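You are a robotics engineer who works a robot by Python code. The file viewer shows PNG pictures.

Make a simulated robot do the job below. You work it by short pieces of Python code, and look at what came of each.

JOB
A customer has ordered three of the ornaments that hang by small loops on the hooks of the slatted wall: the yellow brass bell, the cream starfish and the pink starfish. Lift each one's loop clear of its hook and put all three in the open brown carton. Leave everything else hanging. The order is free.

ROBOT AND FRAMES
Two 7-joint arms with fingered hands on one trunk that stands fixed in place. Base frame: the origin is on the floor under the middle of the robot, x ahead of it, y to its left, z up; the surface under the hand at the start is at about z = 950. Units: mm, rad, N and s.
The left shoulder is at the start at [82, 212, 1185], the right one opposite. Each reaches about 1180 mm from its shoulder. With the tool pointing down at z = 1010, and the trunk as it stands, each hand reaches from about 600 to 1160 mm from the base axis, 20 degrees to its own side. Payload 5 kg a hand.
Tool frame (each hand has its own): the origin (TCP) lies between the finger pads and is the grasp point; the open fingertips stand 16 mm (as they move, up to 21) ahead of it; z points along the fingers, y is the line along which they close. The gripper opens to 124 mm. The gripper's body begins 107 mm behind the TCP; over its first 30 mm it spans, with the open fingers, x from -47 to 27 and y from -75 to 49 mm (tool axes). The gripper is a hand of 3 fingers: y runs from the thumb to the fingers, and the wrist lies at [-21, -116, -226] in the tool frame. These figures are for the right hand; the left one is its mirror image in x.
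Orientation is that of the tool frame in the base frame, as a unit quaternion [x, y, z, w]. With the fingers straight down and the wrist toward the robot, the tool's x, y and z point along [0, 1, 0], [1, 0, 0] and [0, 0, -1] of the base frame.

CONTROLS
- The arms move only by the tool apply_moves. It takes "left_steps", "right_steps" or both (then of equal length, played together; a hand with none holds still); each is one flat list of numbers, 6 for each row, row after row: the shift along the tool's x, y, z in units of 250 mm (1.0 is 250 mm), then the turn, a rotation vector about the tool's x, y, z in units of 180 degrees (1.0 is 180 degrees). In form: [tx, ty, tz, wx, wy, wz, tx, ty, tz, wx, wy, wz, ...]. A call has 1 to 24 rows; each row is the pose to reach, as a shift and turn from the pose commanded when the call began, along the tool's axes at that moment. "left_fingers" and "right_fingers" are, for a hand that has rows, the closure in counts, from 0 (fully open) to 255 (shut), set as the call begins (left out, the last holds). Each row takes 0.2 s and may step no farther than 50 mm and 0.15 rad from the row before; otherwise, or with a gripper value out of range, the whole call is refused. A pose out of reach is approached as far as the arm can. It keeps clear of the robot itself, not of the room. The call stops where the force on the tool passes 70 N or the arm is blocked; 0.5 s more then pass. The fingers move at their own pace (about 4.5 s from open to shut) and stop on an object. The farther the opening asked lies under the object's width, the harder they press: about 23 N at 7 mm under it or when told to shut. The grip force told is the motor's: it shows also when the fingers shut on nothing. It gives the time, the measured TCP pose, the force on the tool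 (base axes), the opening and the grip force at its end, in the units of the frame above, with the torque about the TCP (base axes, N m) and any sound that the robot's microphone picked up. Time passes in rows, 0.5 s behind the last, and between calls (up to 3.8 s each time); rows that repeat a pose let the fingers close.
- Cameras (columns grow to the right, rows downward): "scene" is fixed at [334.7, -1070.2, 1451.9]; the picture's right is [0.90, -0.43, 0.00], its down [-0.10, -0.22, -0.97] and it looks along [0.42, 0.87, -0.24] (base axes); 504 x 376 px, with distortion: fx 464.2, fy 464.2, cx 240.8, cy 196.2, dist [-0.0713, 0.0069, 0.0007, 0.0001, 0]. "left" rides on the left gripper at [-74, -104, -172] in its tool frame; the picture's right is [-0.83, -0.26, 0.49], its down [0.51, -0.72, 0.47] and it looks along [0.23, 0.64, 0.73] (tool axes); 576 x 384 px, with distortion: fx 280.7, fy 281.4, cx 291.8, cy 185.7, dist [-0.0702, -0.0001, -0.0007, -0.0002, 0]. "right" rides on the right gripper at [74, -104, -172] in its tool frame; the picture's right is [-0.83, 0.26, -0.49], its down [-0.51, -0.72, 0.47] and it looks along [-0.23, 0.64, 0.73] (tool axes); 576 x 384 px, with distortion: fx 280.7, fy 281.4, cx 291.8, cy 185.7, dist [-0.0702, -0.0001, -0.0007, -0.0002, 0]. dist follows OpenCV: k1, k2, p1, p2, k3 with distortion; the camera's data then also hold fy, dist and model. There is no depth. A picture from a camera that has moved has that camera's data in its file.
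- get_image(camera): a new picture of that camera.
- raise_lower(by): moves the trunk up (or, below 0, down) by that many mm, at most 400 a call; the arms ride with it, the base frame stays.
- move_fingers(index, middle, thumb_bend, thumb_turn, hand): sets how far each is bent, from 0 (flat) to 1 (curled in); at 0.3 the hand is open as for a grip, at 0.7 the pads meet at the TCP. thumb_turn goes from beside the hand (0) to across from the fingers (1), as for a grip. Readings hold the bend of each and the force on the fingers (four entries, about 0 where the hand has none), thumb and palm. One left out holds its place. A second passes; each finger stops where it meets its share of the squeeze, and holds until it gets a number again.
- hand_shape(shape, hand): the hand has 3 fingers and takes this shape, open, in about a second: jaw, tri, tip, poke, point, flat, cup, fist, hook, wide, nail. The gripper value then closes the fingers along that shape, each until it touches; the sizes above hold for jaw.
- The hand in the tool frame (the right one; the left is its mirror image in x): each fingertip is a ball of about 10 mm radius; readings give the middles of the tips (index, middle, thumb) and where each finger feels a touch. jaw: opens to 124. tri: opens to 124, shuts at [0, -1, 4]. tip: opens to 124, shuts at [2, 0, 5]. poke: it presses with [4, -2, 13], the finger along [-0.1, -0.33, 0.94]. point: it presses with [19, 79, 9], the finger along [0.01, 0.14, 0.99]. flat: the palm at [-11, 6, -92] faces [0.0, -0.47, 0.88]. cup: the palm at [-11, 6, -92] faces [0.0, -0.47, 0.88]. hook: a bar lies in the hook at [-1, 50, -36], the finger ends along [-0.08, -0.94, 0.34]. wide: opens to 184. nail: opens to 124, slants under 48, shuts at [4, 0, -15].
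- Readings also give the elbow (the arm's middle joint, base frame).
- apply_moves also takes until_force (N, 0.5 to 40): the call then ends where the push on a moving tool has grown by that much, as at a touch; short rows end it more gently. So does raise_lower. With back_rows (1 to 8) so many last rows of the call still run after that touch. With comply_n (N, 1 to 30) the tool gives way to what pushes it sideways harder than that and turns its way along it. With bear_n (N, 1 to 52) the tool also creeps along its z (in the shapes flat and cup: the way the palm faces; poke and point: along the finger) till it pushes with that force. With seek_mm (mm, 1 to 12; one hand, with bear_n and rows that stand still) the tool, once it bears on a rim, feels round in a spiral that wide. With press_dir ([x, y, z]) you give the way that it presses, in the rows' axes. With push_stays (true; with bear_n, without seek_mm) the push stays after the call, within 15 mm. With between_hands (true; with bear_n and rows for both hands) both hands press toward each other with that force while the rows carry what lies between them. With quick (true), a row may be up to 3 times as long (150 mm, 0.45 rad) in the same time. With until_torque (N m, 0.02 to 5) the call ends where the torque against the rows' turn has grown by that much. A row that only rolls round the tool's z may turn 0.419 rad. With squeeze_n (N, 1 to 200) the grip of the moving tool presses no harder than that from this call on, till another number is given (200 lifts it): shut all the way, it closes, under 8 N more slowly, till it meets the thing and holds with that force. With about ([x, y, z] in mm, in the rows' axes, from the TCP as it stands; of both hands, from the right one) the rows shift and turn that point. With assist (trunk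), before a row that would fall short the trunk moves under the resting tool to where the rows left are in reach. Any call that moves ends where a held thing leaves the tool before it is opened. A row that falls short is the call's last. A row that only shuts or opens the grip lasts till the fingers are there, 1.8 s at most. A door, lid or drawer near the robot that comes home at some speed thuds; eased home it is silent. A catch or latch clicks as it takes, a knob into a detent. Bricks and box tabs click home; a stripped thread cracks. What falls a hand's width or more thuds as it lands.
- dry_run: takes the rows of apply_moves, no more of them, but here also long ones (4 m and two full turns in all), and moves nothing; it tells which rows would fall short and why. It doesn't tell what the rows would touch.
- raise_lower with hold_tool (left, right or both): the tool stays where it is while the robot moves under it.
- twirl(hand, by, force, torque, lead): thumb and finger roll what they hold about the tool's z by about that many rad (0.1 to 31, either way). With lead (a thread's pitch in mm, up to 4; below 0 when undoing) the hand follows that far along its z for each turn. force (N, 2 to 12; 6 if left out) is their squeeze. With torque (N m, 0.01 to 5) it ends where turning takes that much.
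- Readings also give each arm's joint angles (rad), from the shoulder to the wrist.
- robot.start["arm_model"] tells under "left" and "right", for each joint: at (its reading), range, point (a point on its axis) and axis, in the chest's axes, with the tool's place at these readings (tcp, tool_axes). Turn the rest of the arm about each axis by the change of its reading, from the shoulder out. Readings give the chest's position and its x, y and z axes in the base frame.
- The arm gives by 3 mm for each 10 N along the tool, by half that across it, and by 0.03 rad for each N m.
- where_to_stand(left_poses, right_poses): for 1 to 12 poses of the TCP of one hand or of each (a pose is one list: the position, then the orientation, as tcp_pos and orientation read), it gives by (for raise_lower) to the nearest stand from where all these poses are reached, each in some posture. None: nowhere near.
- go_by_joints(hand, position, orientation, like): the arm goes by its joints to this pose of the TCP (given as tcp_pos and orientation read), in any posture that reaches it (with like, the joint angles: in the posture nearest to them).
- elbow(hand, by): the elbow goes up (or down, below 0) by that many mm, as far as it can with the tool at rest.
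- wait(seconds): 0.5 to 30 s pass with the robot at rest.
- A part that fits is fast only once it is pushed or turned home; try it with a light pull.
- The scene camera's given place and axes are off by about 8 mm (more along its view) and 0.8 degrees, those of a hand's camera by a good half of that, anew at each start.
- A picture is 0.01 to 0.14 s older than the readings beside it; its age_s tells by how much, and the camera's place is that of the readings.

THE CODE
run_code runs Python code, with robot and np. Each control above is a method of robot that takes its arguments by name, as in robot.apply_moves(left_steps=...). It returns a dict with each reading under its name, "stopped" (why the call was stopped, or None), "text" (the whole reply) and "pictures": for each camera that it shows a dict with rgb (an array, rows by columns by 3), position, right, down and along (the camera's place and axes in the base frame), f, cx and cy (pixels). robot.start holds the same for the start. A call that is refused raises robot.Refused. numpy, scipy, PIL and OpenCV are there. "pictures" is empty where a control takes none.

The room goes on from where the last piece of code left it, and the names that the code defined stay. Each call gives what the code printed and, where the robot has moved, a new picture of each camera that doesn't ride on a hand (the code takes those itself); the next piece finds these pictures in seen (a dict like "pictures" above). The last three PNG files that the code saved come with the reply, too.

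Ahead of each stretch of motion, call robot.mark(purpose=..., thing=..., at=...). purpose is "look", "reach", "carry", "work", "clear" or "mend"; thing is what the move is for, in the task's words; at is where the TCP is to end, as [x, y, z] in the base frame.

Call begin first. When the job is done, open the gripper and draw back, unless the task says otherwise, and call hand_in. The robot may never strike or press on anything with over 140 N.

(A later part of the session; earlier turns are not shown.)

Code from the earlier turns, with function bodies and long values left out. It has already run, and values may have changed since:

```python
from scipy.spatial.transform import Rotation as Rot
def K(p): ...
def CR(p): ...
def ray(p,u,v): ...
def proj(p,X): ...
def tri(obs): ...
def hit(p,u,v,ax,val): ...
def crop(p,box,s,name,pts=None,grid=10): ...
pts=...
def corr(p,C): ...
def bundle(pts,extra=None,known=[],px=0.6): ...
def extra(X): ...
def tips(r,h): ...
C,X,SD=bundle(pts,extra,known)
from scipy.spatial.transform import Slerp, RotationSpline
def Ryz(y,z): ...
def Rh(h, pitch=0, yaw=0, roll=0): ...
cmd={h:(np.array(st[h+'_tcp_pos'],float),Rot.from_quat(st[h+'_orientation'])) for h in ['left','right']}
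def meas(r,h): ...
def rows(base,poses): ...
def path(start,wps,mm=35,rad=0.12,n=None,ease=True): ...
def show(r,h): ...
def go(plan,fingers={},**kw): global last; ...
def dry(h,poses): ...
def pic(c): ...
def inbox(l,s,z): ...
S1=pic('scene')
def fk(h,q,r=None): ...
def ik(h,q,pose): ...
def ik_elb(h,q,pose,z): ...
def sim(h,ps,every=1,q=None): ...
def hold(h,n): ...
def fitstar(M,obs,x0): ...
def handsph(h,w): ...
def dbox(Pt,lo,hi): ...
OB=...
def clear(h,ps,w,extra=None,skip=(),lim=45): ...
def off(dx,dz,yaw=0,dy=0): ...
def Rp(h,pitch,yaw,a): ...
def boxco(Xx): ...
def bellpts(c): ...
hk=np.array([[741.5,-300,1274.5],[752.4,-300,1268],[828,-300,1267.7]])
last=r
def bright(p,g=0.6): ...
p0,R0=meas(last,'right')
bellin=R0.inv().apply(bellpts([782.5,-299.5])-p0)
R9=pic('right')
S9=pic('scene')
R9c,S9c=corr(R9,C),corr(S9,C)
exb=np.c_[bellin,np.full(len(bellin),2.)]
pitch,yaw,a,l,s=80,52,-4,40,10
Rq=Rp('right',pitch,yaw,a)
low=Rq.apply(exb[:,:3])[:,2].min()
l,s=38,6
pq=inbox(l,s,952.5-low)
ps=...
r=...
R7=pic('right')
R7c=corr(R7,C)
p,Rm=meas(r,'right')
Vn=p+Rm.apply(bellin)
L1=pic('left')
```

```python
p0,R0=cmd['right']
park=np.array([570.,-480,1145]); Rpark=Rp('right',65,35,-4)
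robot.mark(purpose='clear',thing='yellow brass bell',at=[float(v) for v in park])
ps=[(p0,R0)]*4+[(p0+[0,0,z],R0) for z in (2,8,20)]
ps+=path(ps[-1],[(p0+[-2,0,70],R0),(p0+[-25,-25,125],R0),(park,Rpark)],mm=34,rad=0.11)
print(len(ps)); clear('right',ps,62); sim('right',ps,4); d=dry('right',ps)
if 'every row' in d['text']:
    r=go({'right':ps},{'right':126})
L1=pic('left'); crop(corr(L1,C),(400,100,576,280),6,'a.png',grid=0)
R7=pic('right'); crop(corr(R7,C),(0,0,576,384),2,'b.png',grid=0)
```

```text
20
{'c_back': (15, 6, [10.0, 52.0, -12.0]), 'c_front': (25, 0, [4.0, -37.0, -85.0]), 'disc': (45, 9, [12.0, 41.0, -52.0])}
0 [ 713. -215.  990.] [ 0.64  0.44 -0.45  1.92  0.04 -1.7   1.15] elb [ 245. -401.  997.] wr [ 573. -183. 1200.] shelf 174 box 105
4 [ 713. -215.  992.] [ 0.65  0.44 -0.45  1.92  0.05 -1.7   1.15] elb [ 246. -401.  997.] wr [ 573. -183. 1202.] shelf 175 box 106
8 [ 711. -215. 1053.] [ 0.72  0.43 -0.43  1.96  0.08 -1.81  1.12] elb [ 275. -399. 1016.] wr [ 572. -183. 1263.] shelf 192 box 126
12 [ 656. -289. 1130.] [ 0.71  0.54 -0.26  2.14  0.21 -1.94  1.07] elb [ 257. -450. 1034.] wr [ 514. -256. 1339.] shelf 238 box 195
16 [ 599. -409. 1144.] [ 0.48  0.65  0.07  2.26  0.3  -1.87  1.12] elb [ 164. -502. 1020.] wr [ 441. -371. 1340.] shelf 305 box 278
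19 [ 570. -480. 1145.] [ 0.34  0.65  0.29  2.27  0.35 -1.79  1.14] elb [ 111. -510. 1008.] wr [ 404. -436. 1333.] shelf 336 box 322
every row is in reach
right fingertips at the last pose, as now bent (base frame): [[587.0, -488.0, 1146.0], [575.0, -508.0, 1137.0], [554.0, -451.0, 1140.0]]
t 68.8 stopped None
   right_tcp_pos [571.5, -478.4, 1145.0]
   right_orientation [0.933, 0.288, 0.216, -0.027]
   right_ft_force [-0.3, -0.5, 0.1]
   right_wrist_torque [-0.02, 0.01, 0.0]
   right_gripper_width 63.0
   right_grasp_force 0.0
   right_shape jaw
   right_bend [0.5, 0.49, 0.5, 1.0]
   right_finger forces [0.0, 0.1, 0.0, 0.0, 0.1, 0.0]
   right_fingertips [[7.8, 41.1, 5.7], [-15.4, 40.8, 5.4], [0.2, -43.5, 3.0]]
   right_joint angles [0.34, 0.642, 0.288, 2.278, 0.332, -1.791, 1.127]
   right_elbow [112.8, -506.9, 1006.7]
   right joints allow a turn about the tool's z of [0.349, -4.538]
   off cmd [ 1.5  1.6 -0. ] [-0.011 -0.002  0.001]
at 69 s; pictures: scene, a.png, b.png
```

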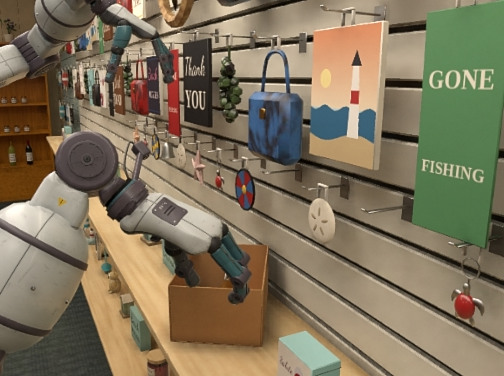

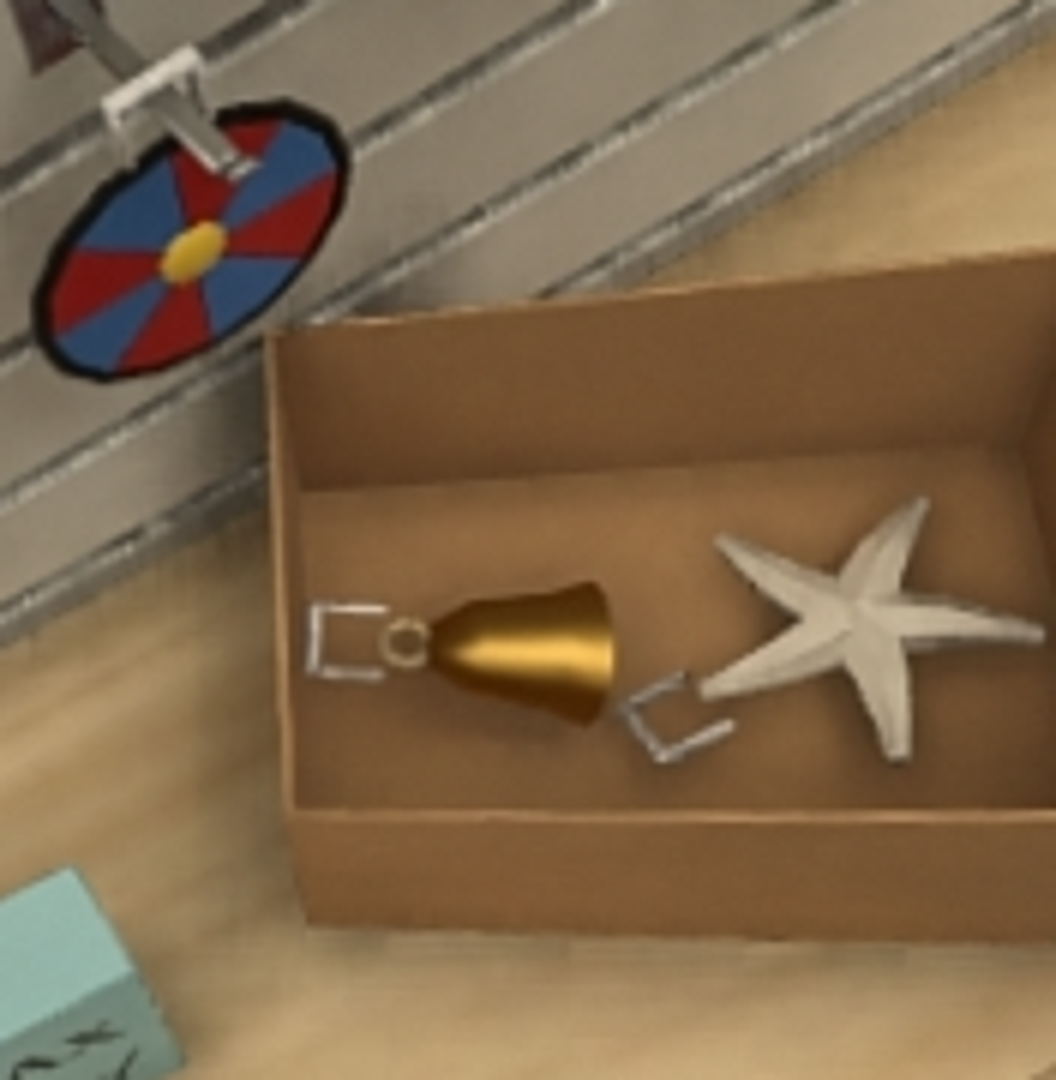

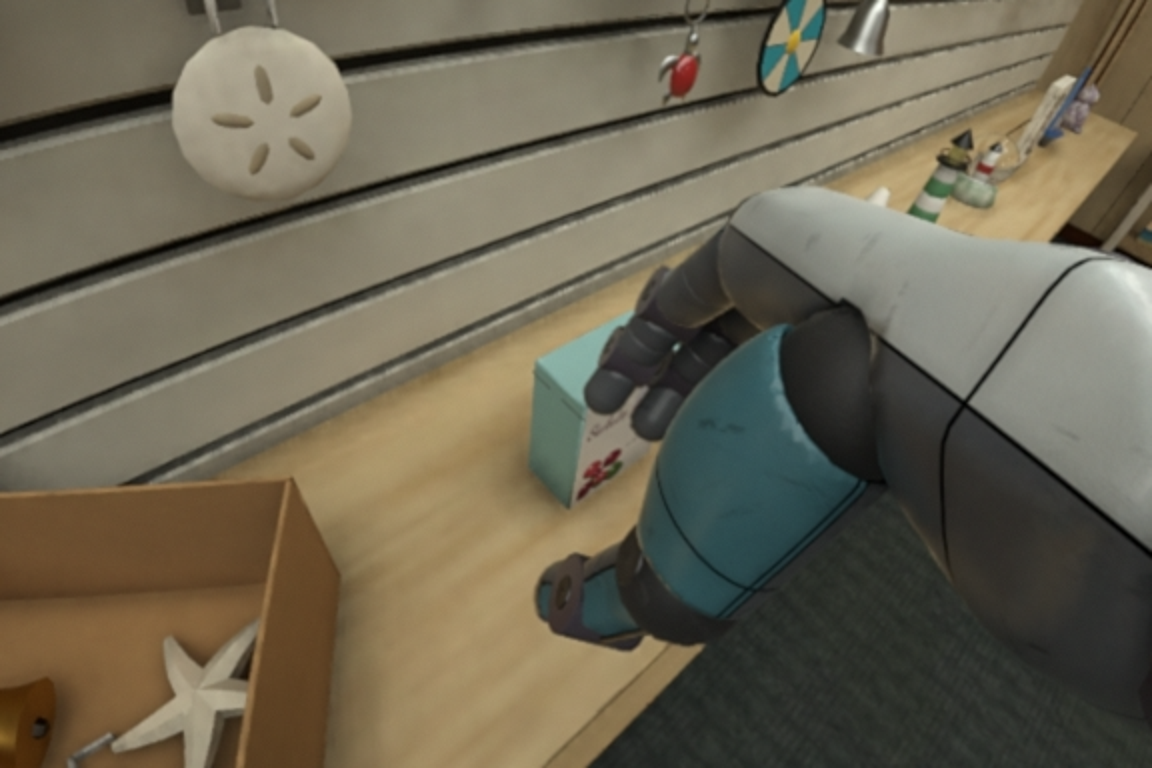

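```python
S10=pic('scene'); S10c=corr(S10,C); L1c=corr(L1,C)
crop(L1c,(30,190,330,384),4,'a.png',grid=0)
crop(S1,(120,110,220,200),10,'b.png',grid=0)
cmd['left']=meas(last,'left'); print(cmd['left'][0],last['left_joint angles'],last['chest position'])
pc=np.array([782,150,1197.5])
for name,sg,hh in [('thumb right',1,'left'),('thumb left',-1,'right')]:
    Ra=Rh(hh,22,sg*12,0); Rfin=Rh(hh,22,sg*27,0)
    wp=[(pc+[-90,-sg*38,10],Ra)]
    ps=path(cmd['left'],wp)+[(pc+[10,-sg*25,0],Ra),(pc,Rfin),(pc+[-60,0,16],Rfin)]
    print(name,len(ps)); sim('left',ps,3); dry('left',ps)
    Rq=Rp('left',88,-110,-10)
    dry('left',ps[::2]+ps[-3:]+[(inbox(0,-20,1150),Rq),(inbox(-30,0,1000),Rq)])
```

```text
[ 599.2   51.7 1449.4] [2.094, 0.658, -1.316, 1.948, -1.749, 1.724, -1.894] [-8.0, 0.0, 1373.7]
thumb right 22
0 [ 602.   54. 1442.] [ 2.09  0.67 -1.32  1.97 -1.78  1.71 -1.84] elb [ 381.  481. 1517.] wr [ 479.   75. 1664.] shelf 596 box 649
3 [ 618.   64. 1400.] [ 2.03  0.72 -1.38  2.12 -2.01  1.71 -1.48] elb [ 375.  501. 1490.] wr [ 455.   78. 1595.] shelf 568 box 596
6 [ 633.   74. 1360.] [ 1.96  0.72 -1.45  2.22 -2.26  1.79 -1.1 ] elb [ 383.  502. 1462.] wr [ 438.   67. 1522.] shelf 535 box 537
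9 [ 648.   83. 1322.] [ 1.87  0.68 -1.52  2.25 -2.49  1.95 -0.73] elb [ 403.  484. 1428.] wr [ 433.   43. 1451.] shelf 493 box 473
12 [ 663.   93. 1284.] [ 1.76  0.6  -1.58  2.22 -2.67  2.13 -0.41] elb [ 426.  454. 1384.] wr [ 443.   11. 1383.] shelf 441 box 404
15 [ 678.  103. 1243.] [ 1.64  0.52 -1.59  2.11 -2.81  2.28 -0.11] elb [ 443.  419. 1330.] wr [ 471.  -23. 1319.] shelf 374 box 328
18 [ 692.  112. 1208.] [ 1.53  0.46 -1.57  1.98 -2.89  2.36  0.1 ] elb [ 447.  393. 1284.] wr [ 504.  -46. 1272.] shelf 323 box 266
21 [ 722.  150. 1214.] [ 1.53  0.42 -1.52  1.78 -2.85  2.46  0.14] elb [ 455.  373. 1281.] wr [ 581.  -52. 1278.] shelf 326 box 233
every row is in reach
left fingertips at the last pose, as now bent (base frame): [[695.0, 217.0, 1220.0], [688.0, 213.0, 1197.0], [756.0, 87.0, 1213.0]]
every row is in reach
left fingertips at the last pose, as now bent (base frame): [[735.0, -301.0, 1008.0], [744.0, -278.0, 1006.0], [606.0, -245.0, 985.0]]
thumb left 22
0 [ 602.   56. 1442.] [ 2.09  0.67 -1.32  1.97 -1.78  1.7  -1.93] elb [ 380.  482. 1517.] wr [ 481.   77. 1665.] shelf 596 box 650
3 [ 618.   80. 1400.] [ 2.03  0.77 -1.36  2.1  -1.96  1.53 -2.18] elb [ 361.  520. 1485.] wr [ 467.  106. 1603.] shelf 566 box 607
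6 [ 634.  102. 1360.] [ 1.95  0.89 -1.41  2.2  -2.15  1.31 -2.45] elb [ 332.  560. 1449.] wr [ 457.  144. 1538.] shelf 536 box 571
9 [ 648.  123. 1322.] [ 1.87  1.01 -1.47  2.26 -2.3   1.03 -2.73] elb [ 293.  598. 1414.] wr [ 456.  190. 1475.] shelf 513 box 543
12 [ 663.  145. 1284.] [ 1.8   1.12 -1.54  2.26 -2.39  0.7  -3.06] elb [ 250.  628. 1389.] wr [ 467.  243. 1415.] shelf 469 box 526
15 [ 678.  168. 1243.] [ 1.82  1.2  -1.71  2.19 -2.3   0.34 -3.52] elb [ 217.  645. 1384.] wr [ 492.  299. 1356.] shelf 408 box 521
18 [ 692.  188. 1208.] [ 2.32  1.1  -2.43  2.08 -1.86 -0.1  -4.12] elb [ 224.  628. 1480.] wr [ 519.  343. 1312.] shelf 362 box 525
21 [ 722.  150. 1214.] [ 2.46  0.78 -2.72  1.88 -2.19 -0.56 -3.7 ] elb [ 294.  540. 1578.] wr [ 595.  345. 1318.] shelf 368 box 512
left hand would fall short: row 18, 19, 20, 21, 22 (row 18: joint 5, 7 at its end (1 is at the shoulder); short by 10.0 mm and 0.07 rad; another posture of the arm reaches the last pose; with assist the robot looks for a place from which the rows are in reach)
left fingertips at the last pose, as now bent (base frame): [[690.0, 87.0, 1204.0], [699.0, 82.0, 1226.0], [756.0, 214.0, 1213.0]]
left hand would fall short: row 10, 11, 12, 13, 14, 15 (row 10: joint 5, 7 at its end (1 is at the shoulder); short by 19.0 mm and 0.105 rad; another posture of the arm reaches the last pose; with assist the robot looks for a place from which the rows are in reach)
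left fingertips at the last pose, as now bent (base frame): [[735.0, -301.0, 1008.0], [744.0, -278.0, 1006.0], [606.0, -245.0, 985.0]]
at 69 s; pictures: scene, a.png, b.png
```

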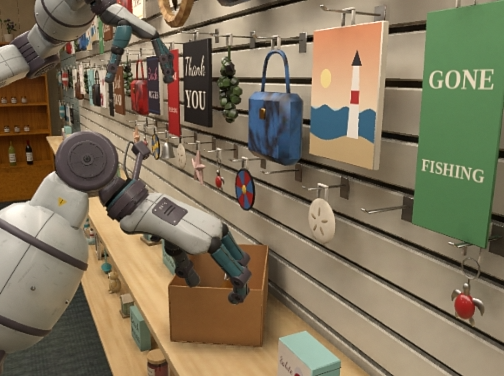

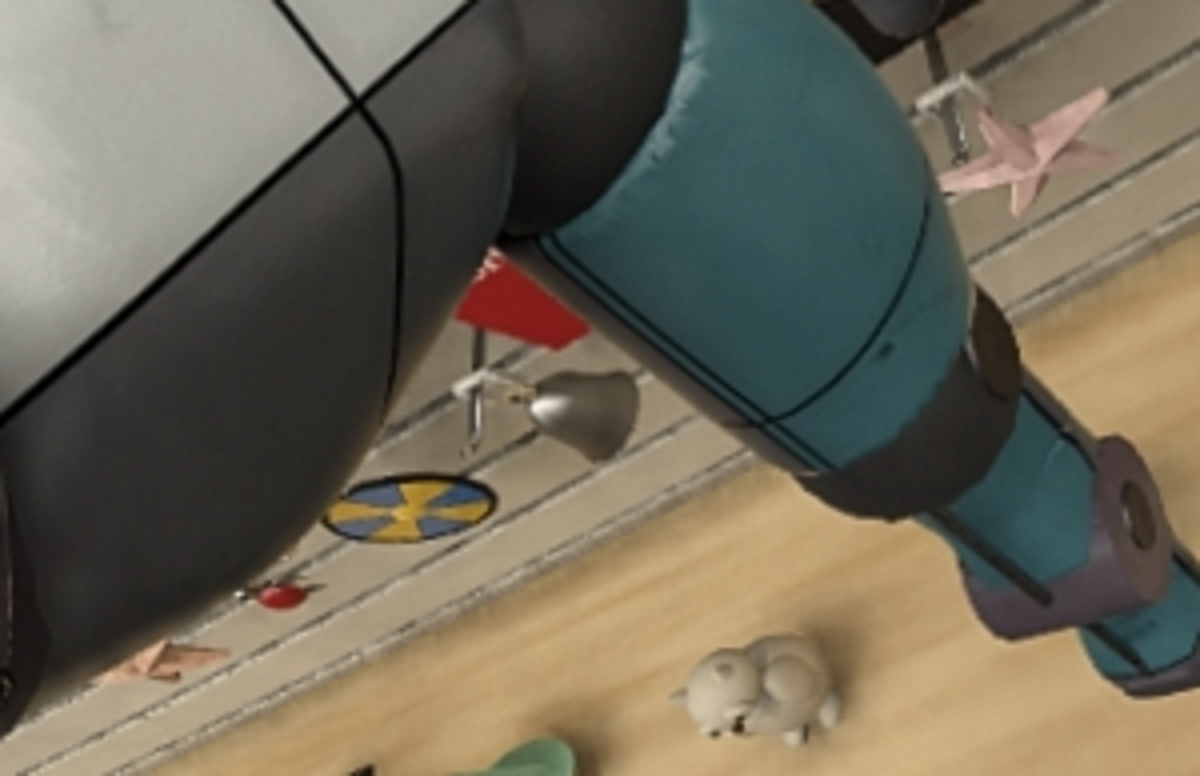

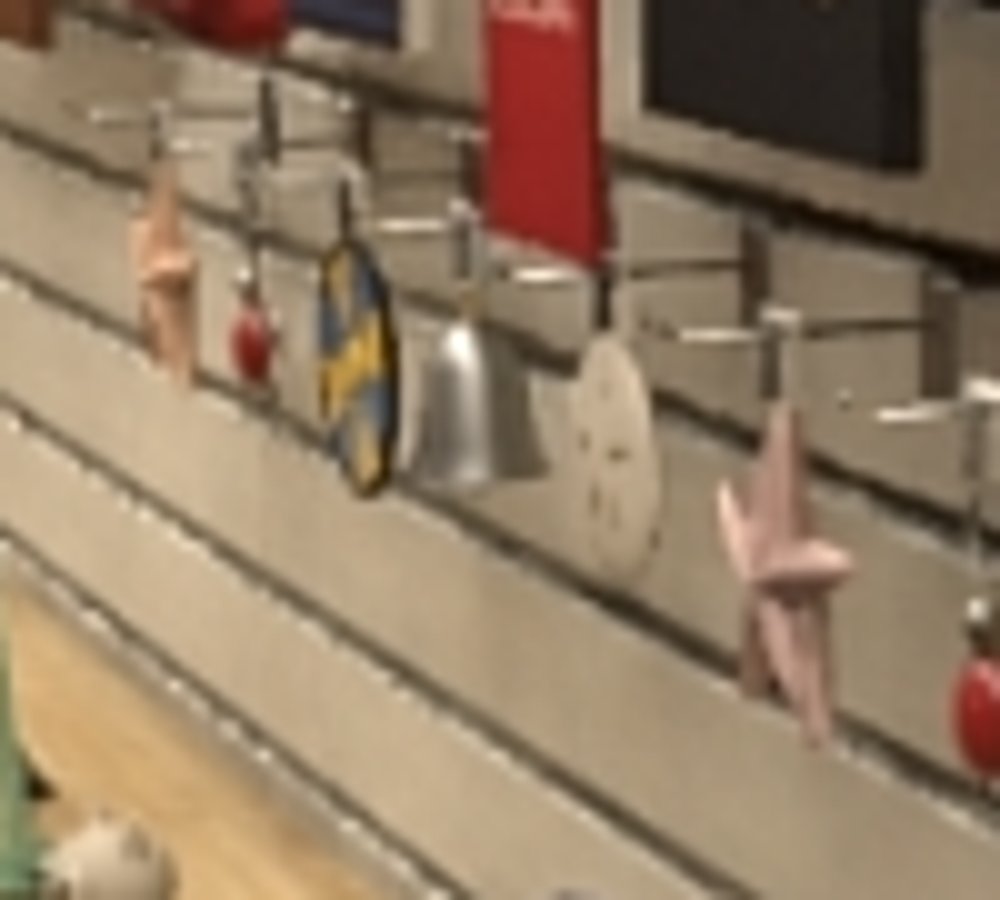

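```python
Ra=Rh('left',22,20,0)
idx=np.array([-8,48,5.3])
def poseF(fx,fy,fz=5,Rm=Ra): return (pc+[fx,fy,fz]-Rm.apply(idx),Rm)
pre=poseF(-75,25,8)
Rfin=Rh('left',22,27,0); pfin=pc-Rfin.apply([1.5,0,3.5])
robot.mark(purpose='reach',thing='pink starfish',at=[float(v) for v in pfin])
ps=path(cmd['left'],[(pre[0]+[-45,-5,22],Slerp([0,1],Rot.concatenate([cmd['left'][1],Ra]))(0.92)),pre],rad=0.115)
print(len(ps),pre[0],poseF(-2,25)[0]); clear('left',ps,124); clear('left',[poseF(-30,25),poseF(-2,25)],76); clear('left',[(pfin,Rfin)],55)
d=dry('left',ps+[poseF(-2,25),(pfin,Rfin)])
if 'every row' in d['text']:
    r=go({'left':ps},{'left':98})
    L2=pic('left'); S11=pic('scene'); L2c,S11c=corr(L2,C),corr(S11,C)
    pk=np.array([X[k] for k in X if k.startswith('pink')]); hkp=hk+[0,450,0]
    crop(L2c,(210,140,450,360),5,'b.png',pts=np.vstack([pk,hkp,tips(r,'left')]))
    crop(S11c,(140,115,240,205),12,'c.png',pts=np.vstack([pk,hkp,tips(r,'left')]))
```

```text
21 [ 715.983  127.189 1200.068] [ 788.983  127.189 1197.068]
{'turtle0': (36, 20, [-0.0, -72.0, 3.0])}
{'wall': (11, 1, [-0.0, -48.0, 3.0]), 'turtle0': (28, 1, [-2.0, -46.0, -47.0]), 'hook150': (22, 1, [-12.0, 38.0, -62.0]), 'signs': (33, 1, [-4.0, -40.0, -75.0]), 'hook0': (40, 1, [10.0, -45.0, -140.0])}
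{'wall': (20, 0, [-0.0, -38.0, 3.0]), 'signs': (31, 0, [-4.0, -38.0, -75.0]), 'hook0': (39, 0, [16.0, -60.0, -156.0]), 'hook150': (25, 0, [-12.0, 36.0, -62.0])}
every row is in reach
left fingertips at the last pose, as now bent (base frame): [[753.0, 216.0, 1207.0], [746.0, 212.0, 1183.0], [813.0, 86.0, 1199.0]]
t 73.7 stopped None
   left_tcp_pos [714.5, 127.1, 1199.3]
   left_orientation [-0.143, 0.817, 0.1, 0.55]
   left_ft_force [-0.7, 0.3, -0.6]
   left_wrist_torque [0.02, 0.01, -0.02]
   left_gripper_width 77.3
   left_grasp_force 0.0
   left_shape jaw
   left_bend [0.45, 0.45, 0.45, 0.99]
   left_finger forces [0.0, 0.0, 0.1, 0.0, 0.0, 0.0]
   left_fingertips [[-8.4, 47.7, 4.9], [15.1, 48.0, 5.2], [0.1, -49.0, 3.5]]
   left_joint angles [2.131, 0.206, -2.288, 1.854, -2.023, 1.957, 0.752]
   left_elbow [459.0, 282.2, 1534.5]
   left joints allow a turn about the tool's z of [0.698, -2.967]
   off cmd [-1.5 -0.1 -0.8] [0.005 0.003 0.002]
at 74 s; pictures: scene, b.png, c.png
```

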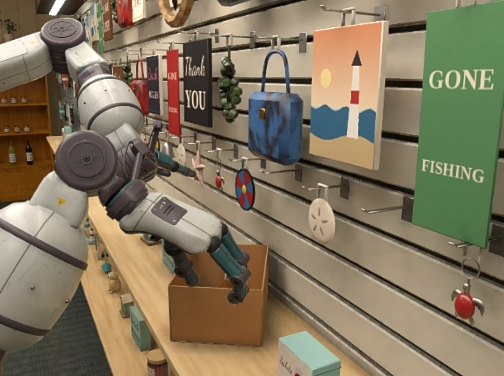

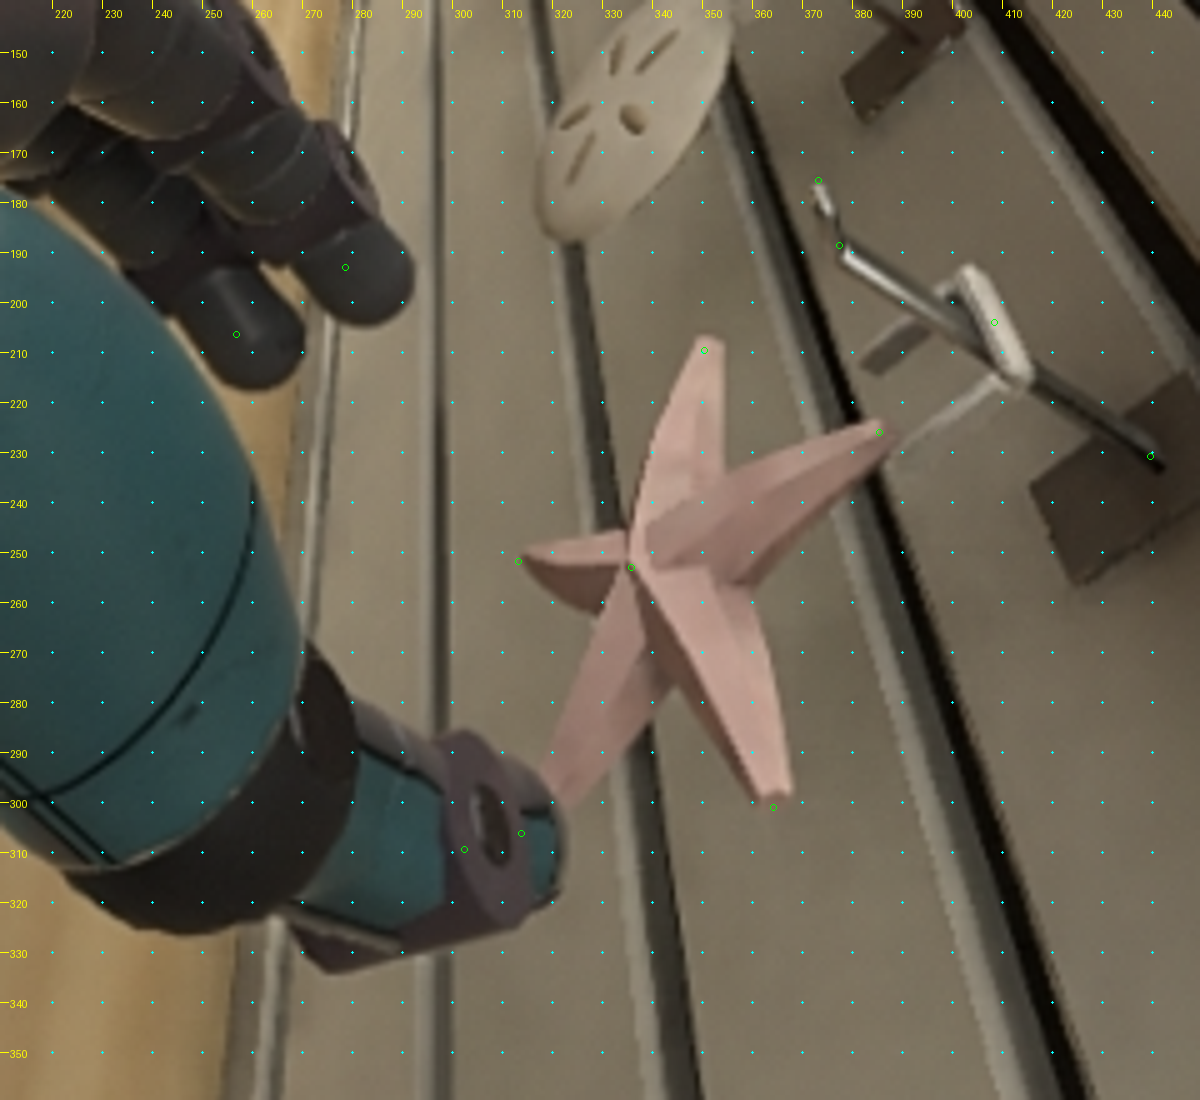

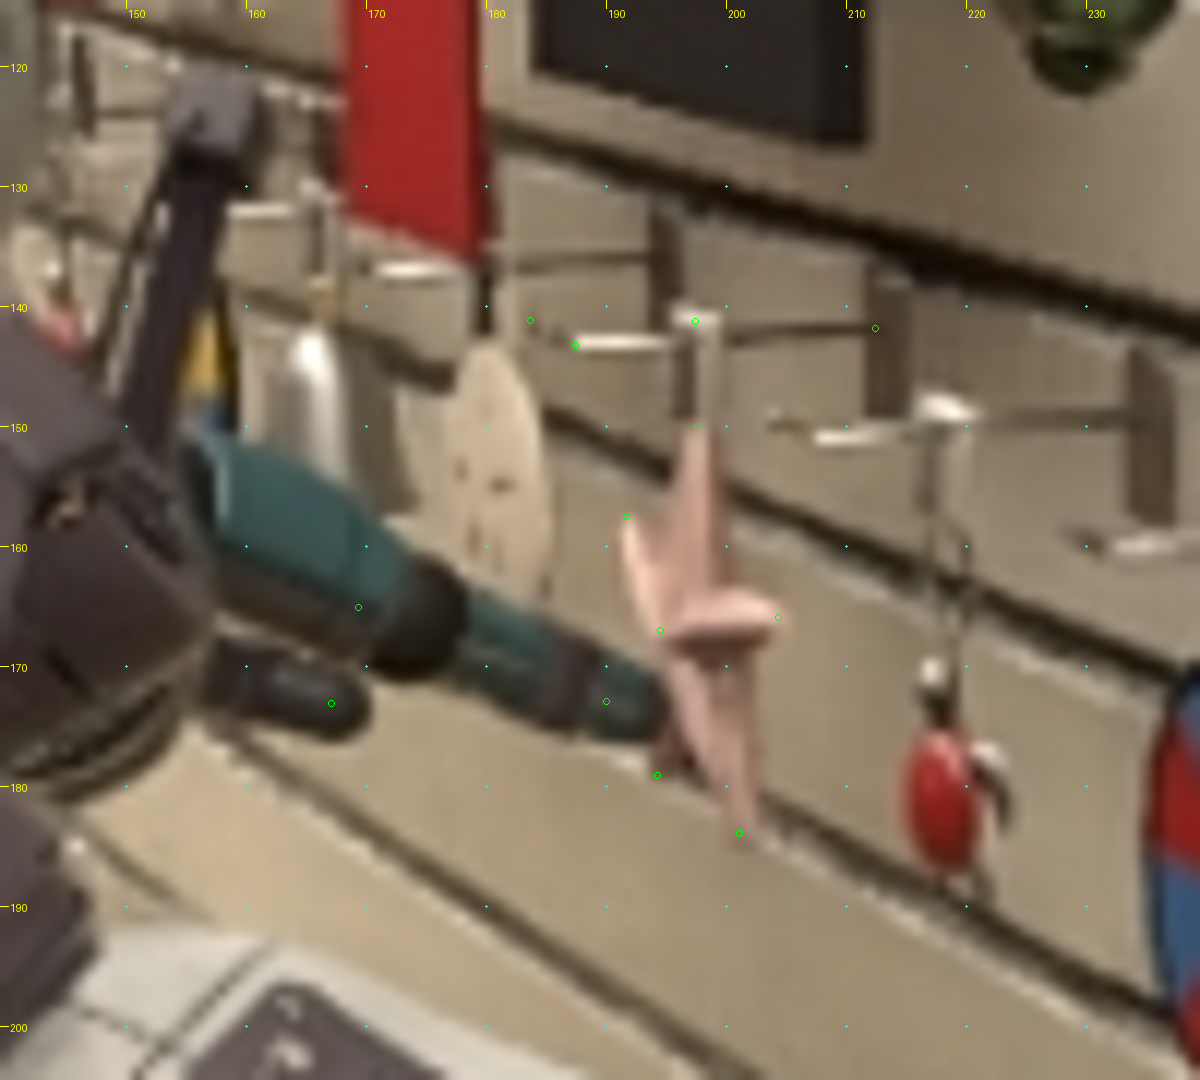

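```python
PK={}
for n,uv in dict(top=(386,225.5),armL=(351.3,208),armR=(364.5,299),legL=(314,251),c=(336,252)).items():
    o=[(corr(p,C),u,v) for p,u,v in pts['pink_'+n]]+[(L2c,)+uv]*3
    PK[n],e=tri(o); print(n,PK[n],e[:3],hit(L2c,*uv,0,782 if n!='c' else 770.5))
for n,uv in dict(loopL=(403,194),loopR=(413.7,214.7),loopLb=(382.5,213),loopRb=(387.5,231.5)).items():
    PK[n]=hit(L2c,*uv,0,782); print(n,PK[n], hit(L2c,*uv,2,1272.5 if len(n)==5 else 1248.5))
print('tip',hit(L2c,374,179,2,1274.5),hit(L2c,374,179,0,741.7),'base',hit(L2c,441,231,0,828))
sim('left',[poseF(-2,25),(pfin,Rfin)])
```

```text
top [ 780.268  144.241 1248.461] [array([-0.1, -0.1]), array([-0.1, -0.1]), array([-0.1,  0.1])] [ 782.     146.097 1247.636]
armL [ 777.304  187.941 1221.301] [array([-0.2, -0.4]), array([-0.5, -0.1]), array([-0.3,  0.6])] [ 782.     194.833 1218.209]
armR [ 782.164   99.657 1210.442] [array([-0.1, -0.2]), array([-0.5,  0.2]), array([-0.1,  0.6])] [ 782.      99.913 1210.824]
legL [ 782.312  182.537 1157.022] [array([-0.2, -0.1]), array([-0.4, -0.3]), array([-0.2,  0.3])] [ 782.     182.288 1157.716]
c [ 770.256  145.571 1200.197] [array([-0.2, -0.1]), array([-0.3, -0. ]), array([0. , 0.4])] [ 770.5    146.247 1199.993]
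loopL [ 782.     161.871 1271.707] [ 780.044  159.598 1272.5  ]
loopR [ 782.     136.949 1272.106] [ 781.022  135.973 1272.5  ]
loopLb [ 782.     160.155 1248.516] [ 782.029  160.189 1248.5  ]
loopRb [ 782.     139.898 1247.099] [ 779.534  137.39  1248.5  ]
tip [ 740.72   145.167 1274.5  ] [ 741.7    146.584 1273.979] base [ 828.     149.014 1268.748]
0 [ 789.  127. 1197.] [ 2.1   0.17 -2.31  1.65 -2.07  1.86  0.62] elb [ 464.  267. 1519.] wr [ 625.  -56. 1262.] shelf 312 box 203
1 [ 780.  149. 1200.] [ 2.09  0.18 -2.3   1.61 -2.    1.93  0.65] elb [ 465.  270. 1514.] wr [ 639.  -53. 1265.] shelf 315 box 204
at 74 s; pictures: none, as the robot has not moved
```

```python
pc=np.array([781.5,147,1198.5])
MP={k:v-pc for k,v in PK.items()}; MP['armL']=np.array([780,191.5,1220])-pc; MP['legR']=np.array([781,121.5,1155.3])-pc
MP['loopL']=np.array([781,160.3,1272.3])-pc;MP['loopR']=np.array([781,136.5,1272.3])-pc;MP['loopLb']=np.array([781,159.8,1248.5])-pc;MP['loopRb']=np.array([781,137.5,1248.3])-pc
ps=[poseF(x,25,z) for x,z in [(-68,8),(-56,7.5),(-43,7),(-32,6),(-24,5),(-19,5),(-15.5,5),(-12.5,5),(-9.5,5),(-7,5),(-4.5,5),(-3,5),(-2,5)]]
r=go({'left':ps})
L3=pic('left'); S11=pic('scene'); L3c,S11c=corr(L3,C),corr(S11,C)
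crop(L3c,(190,110,430,340),5,'b.png',pts=np.vstack([hkp,tips(r,'left')]))
crop(S11c,(150,115,240,205),12,'c.png',pts=np.vstack([hkp,tips(r,'left')]))
print(tips(r,'left'))
```

```text
t 76.3 stopped None
   left_tcp_pos [786.8, 124.6, 1197.6]
   left_orientation [-0.143, 0.817, 0.099, 0.55]
   left_ft_force [0.7, -1.1, 0.5]
   left_wrist_torque [-0.02, -0.03, -0.02]
   left_gripper_width 77.3
   left_grasp_force 0.1
   left_shape jaw
   left_bend [0.45, 0.45, 0.45, 0.99]
   left_finger forces [0.1, 0.0, 0.0, 0.0, 0.0, 0.0]
   left_fingertips [[-8.4, 47.7, 4.9], [15.1, 48.0, 5.2], [0.1, -49.0, 3.5]]
   left_joint angles [2.098, 0.169, -2.304, 1.653, -2.072, 1.868, 0.621]
   left_elbow [463.2, 261.9, 1520.8]
   left joints allow a turn about the tool's z of [1.396, -3.142]
   off cmd [-1.7  0.4 -0.5] [0.004 0.002 0.   ]
[[ 777.703  172.026 1203.758]
 [ 769.537  169.472 1181.867]
 [ 806.592   79.668 1195.974]]
at 76 s; pictures: scene, b.png, c.png
```

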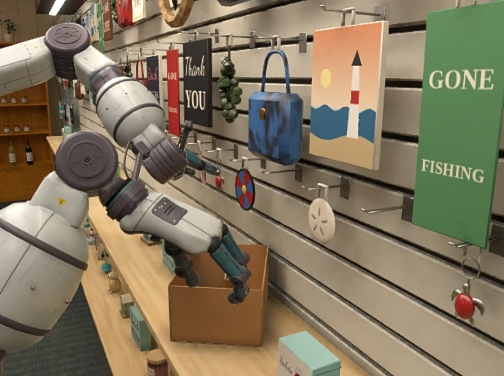

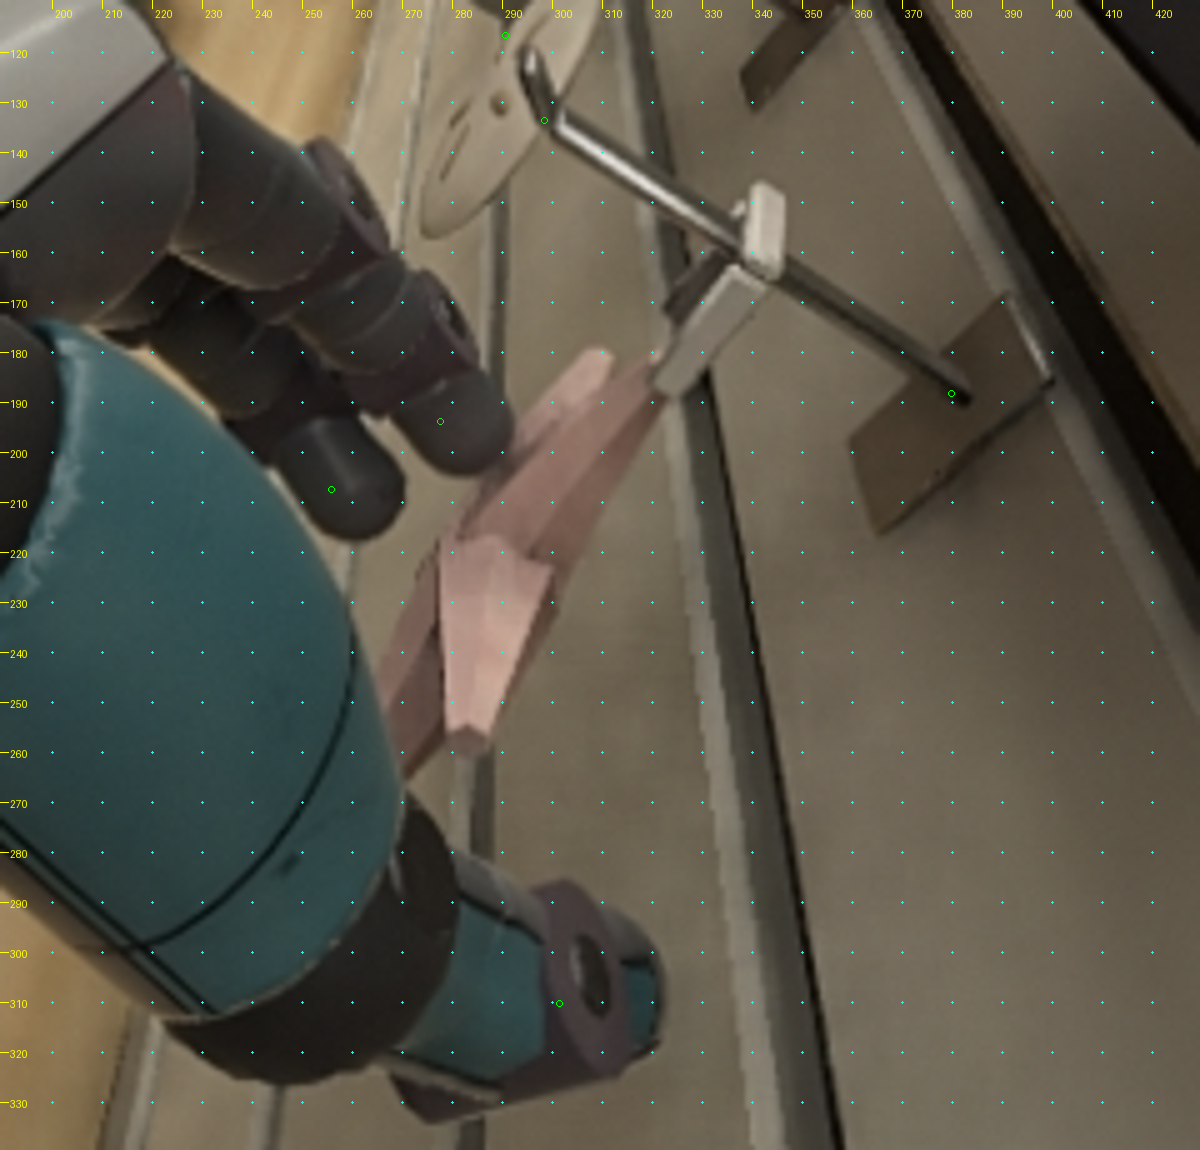

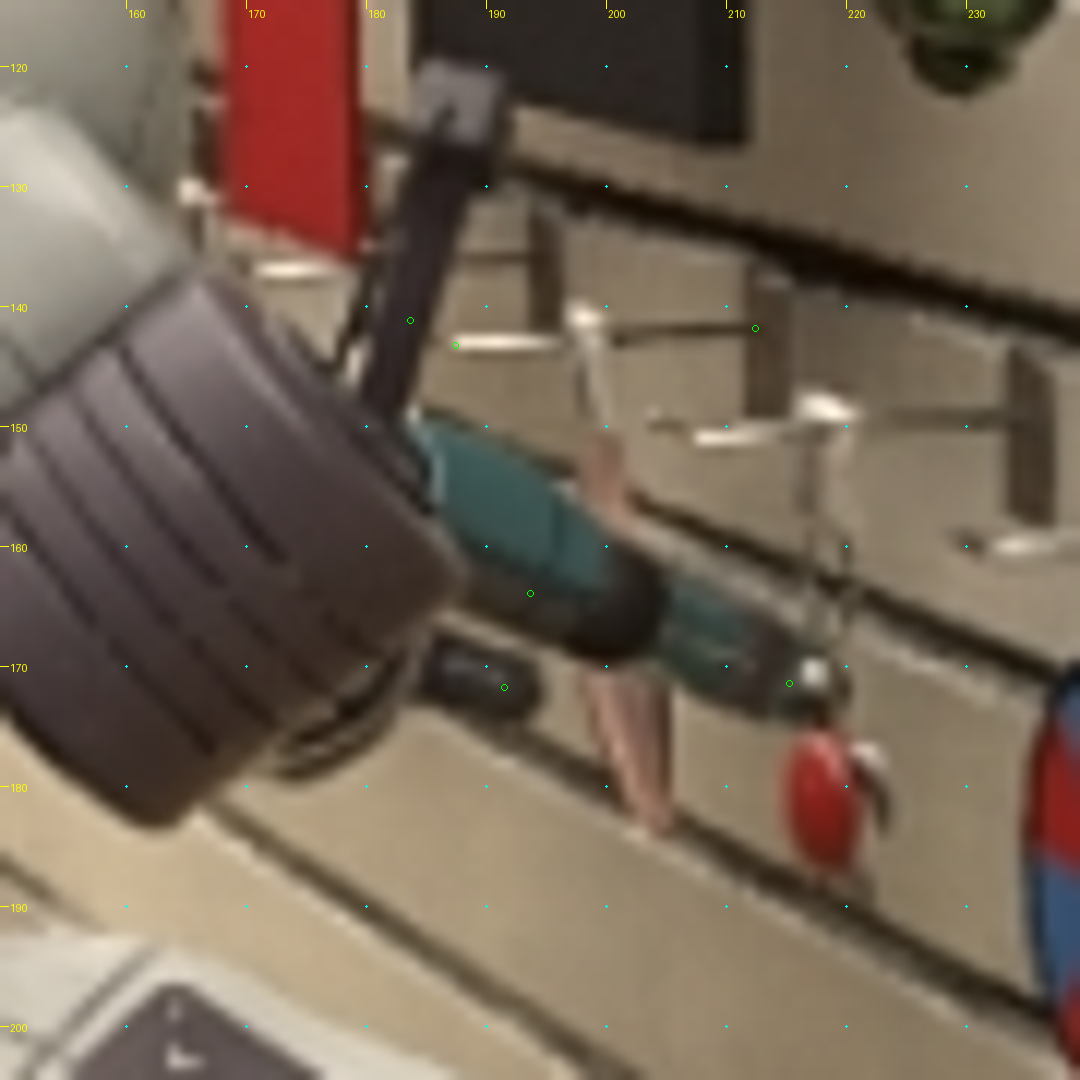

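```python
sc,sR=fitstar(MP,[('top',L3c,323,183),('armL',L3c,310,180),('armR',L3c,283.5,257.5),('loopL',L3c,343,148.5),('loopR',L3c,342.3,162),('loopLb',L3c,323.5,172),('loopRb',L3c,322,187),('loopL',S11c,198,140.5),('top',S11c,199.3,150.5),('legR',S11c,204.5,184)],[785,147,1198,-30,0,0])
for k in MP: print(k,(sc+sR.apply(MP[k])).round(1))
L3=pic('left'); S11=pic('scene'); L3c,S11c=corr(L3,C),corr(S11,C)
Vn=sc+sR.apply(np.array(list(MP.values())))
crop(L3c,(220,110,400,300),6,'b.png',pts=Vn)
print('hook tip',tri([(L2c,374,179),(L3c,294.7,122),(S11c,184,142)]),'base',tri([(L2c,441,231),(L3c,382,188),(S11c,213,141.7)]))
```

```text
fit [ 793.1  147.3 1199.4  -13.2   -5.2    0.5] rms 0.64
top [ 786.8  145.5 1249. ]
armL [ 799.9  191.2 1221. ]
armR [ 781.9  101.2 1210.9]
legL [ 805.8  181.2 1158.5]
c [ 781.8  148.5 1200.1]
loopL [ 789.   161.3 1273. ]
loopR [ 783.6  138.1 1272.8]
loopLb [ 791.1  160.5 1249.2]
loopRb [ 786.   138.8 1248.9]
legR [ 790.7  122.  1156.1]
hook tip (array([ 744.977,  152.176, 1272.145]), [array([-0.4, -0.6]), array([-1.8, -0.9]), array([ 0.6, -0.1])]) base (array([ 829.927,  150.784, 1268.207]), [array([ 0. , -0.2]), array([-0.1,  0.3]), array([-0. , -0.1])])
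at 76 s; pictures: b.png
```

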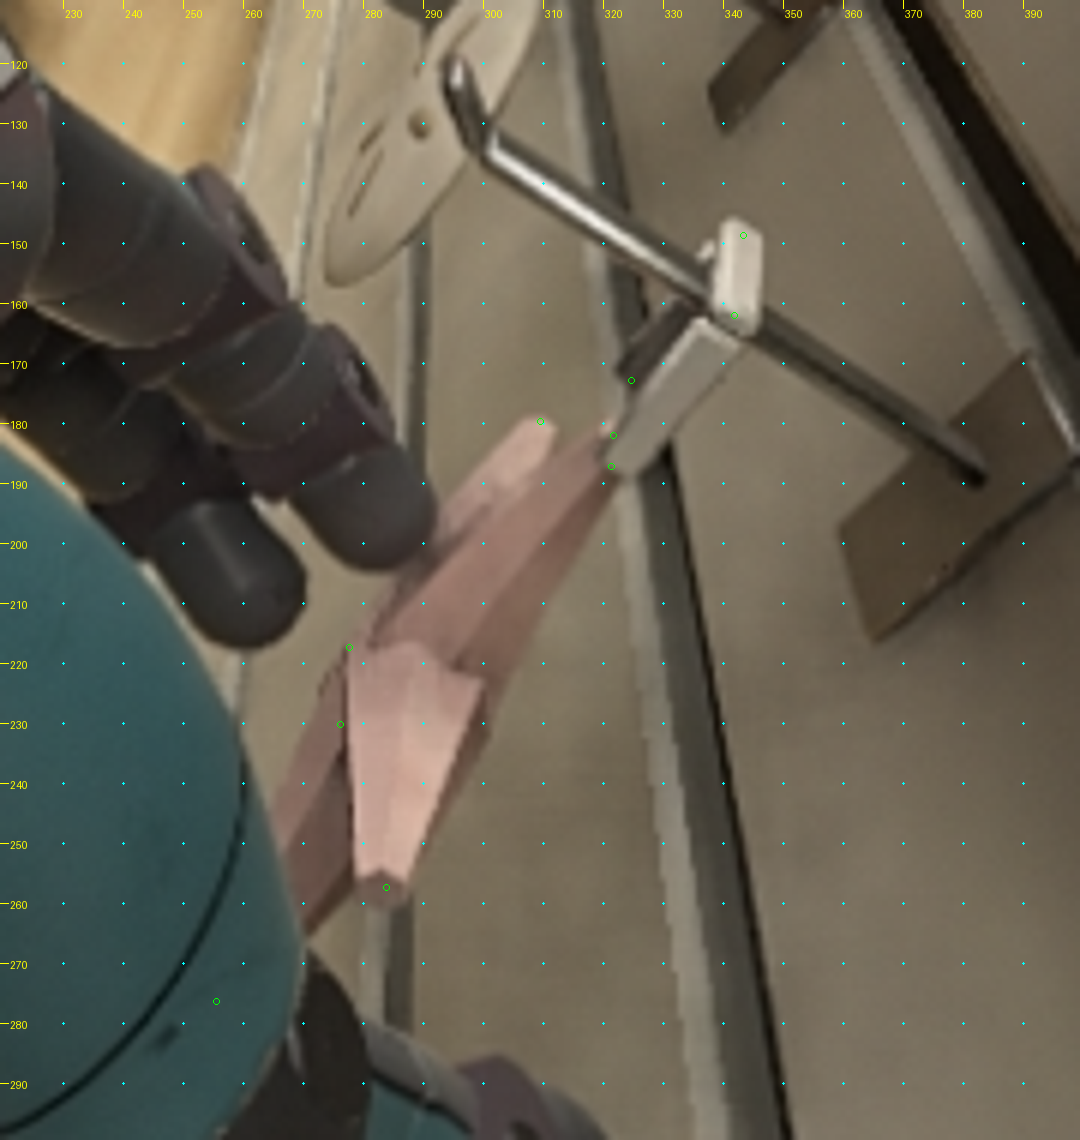

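```python
cmd['left']=meas(last,'left'); p0,R0=cmd['left']
c1=np.array([786,147.5,1198.7]); p1=c1-Ra.apply([1.5,0,3.5]); print(p0,p1)
ps=[(p0+(p1-p0)*t,Ra) for t in np.linspace(0,1,9)[1:]]+[(p1,Ra)]*2
r=go({'left':ps},{'left':208},squeeze_n=8)
L3=pic('left'); S11=pic('scene'); L3c,S11c=corr(L3,C),corr(S11,C)
crop(L3c,(220,120,400,310),6,'b.png',pts=np.vstack([hkp,tips(r,'left')]))
crop(S11c,(150,115,240,205),12,'c.png',pts=np.vstack([hkp,tips(r,'left')]))
print(tips(r,'left'))
```

```text
[ 786.8  124.6 1197.6] [ 783.479  146.582 1201.402]
t 78.6 stopped None
   left_tcp_pos [785.9, 146.9, 1202.2]
   left_orientation [-0.143, 0.817, 0.1, 0.55]
   left_ft_force [-0.4, 0.7, 0.3]
   left_mean force [-0.24, -0.15, -0.36]
   left_wrist_torque [0.03, -0.01, 0.01]
   left_gripper_width 23.4
   left_grasp_force 3.0
   left_shape jaw
   left_bend [0.64, 0.64, 0.62, 1.0]
   left_finger forces [1.5, 0.0, 0.0, 0.0, 1.3, 0.0]
   left_fingertips [[-8.4, 19.9, 4.9], [15.0, 19.8, 4.6], [-1.0, -22.9, 2.9]]
   left_touch [[-8.6, 12.0, 7.1], None, [2.7, -12.0, 1.5]]
   left_joint angles [2.115, 0.208, -2.318, 1.688, -2.087, 1.857, 0.621]
   left_elbow [460.5, 282.5, 1526.6]
   left joints allow a turn about the tool's z of [1.222, -3.142]
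   off cmd [2.4 0.3 0.8] [0.005 0.003 0.002]
[[ 786.303  168.198 1208.268]
 [ 777.783  165.115 1186.691]
 [ 796.643  126.447 1201.899]]
at 79 s; pictures: scene, b.png, c.png
```

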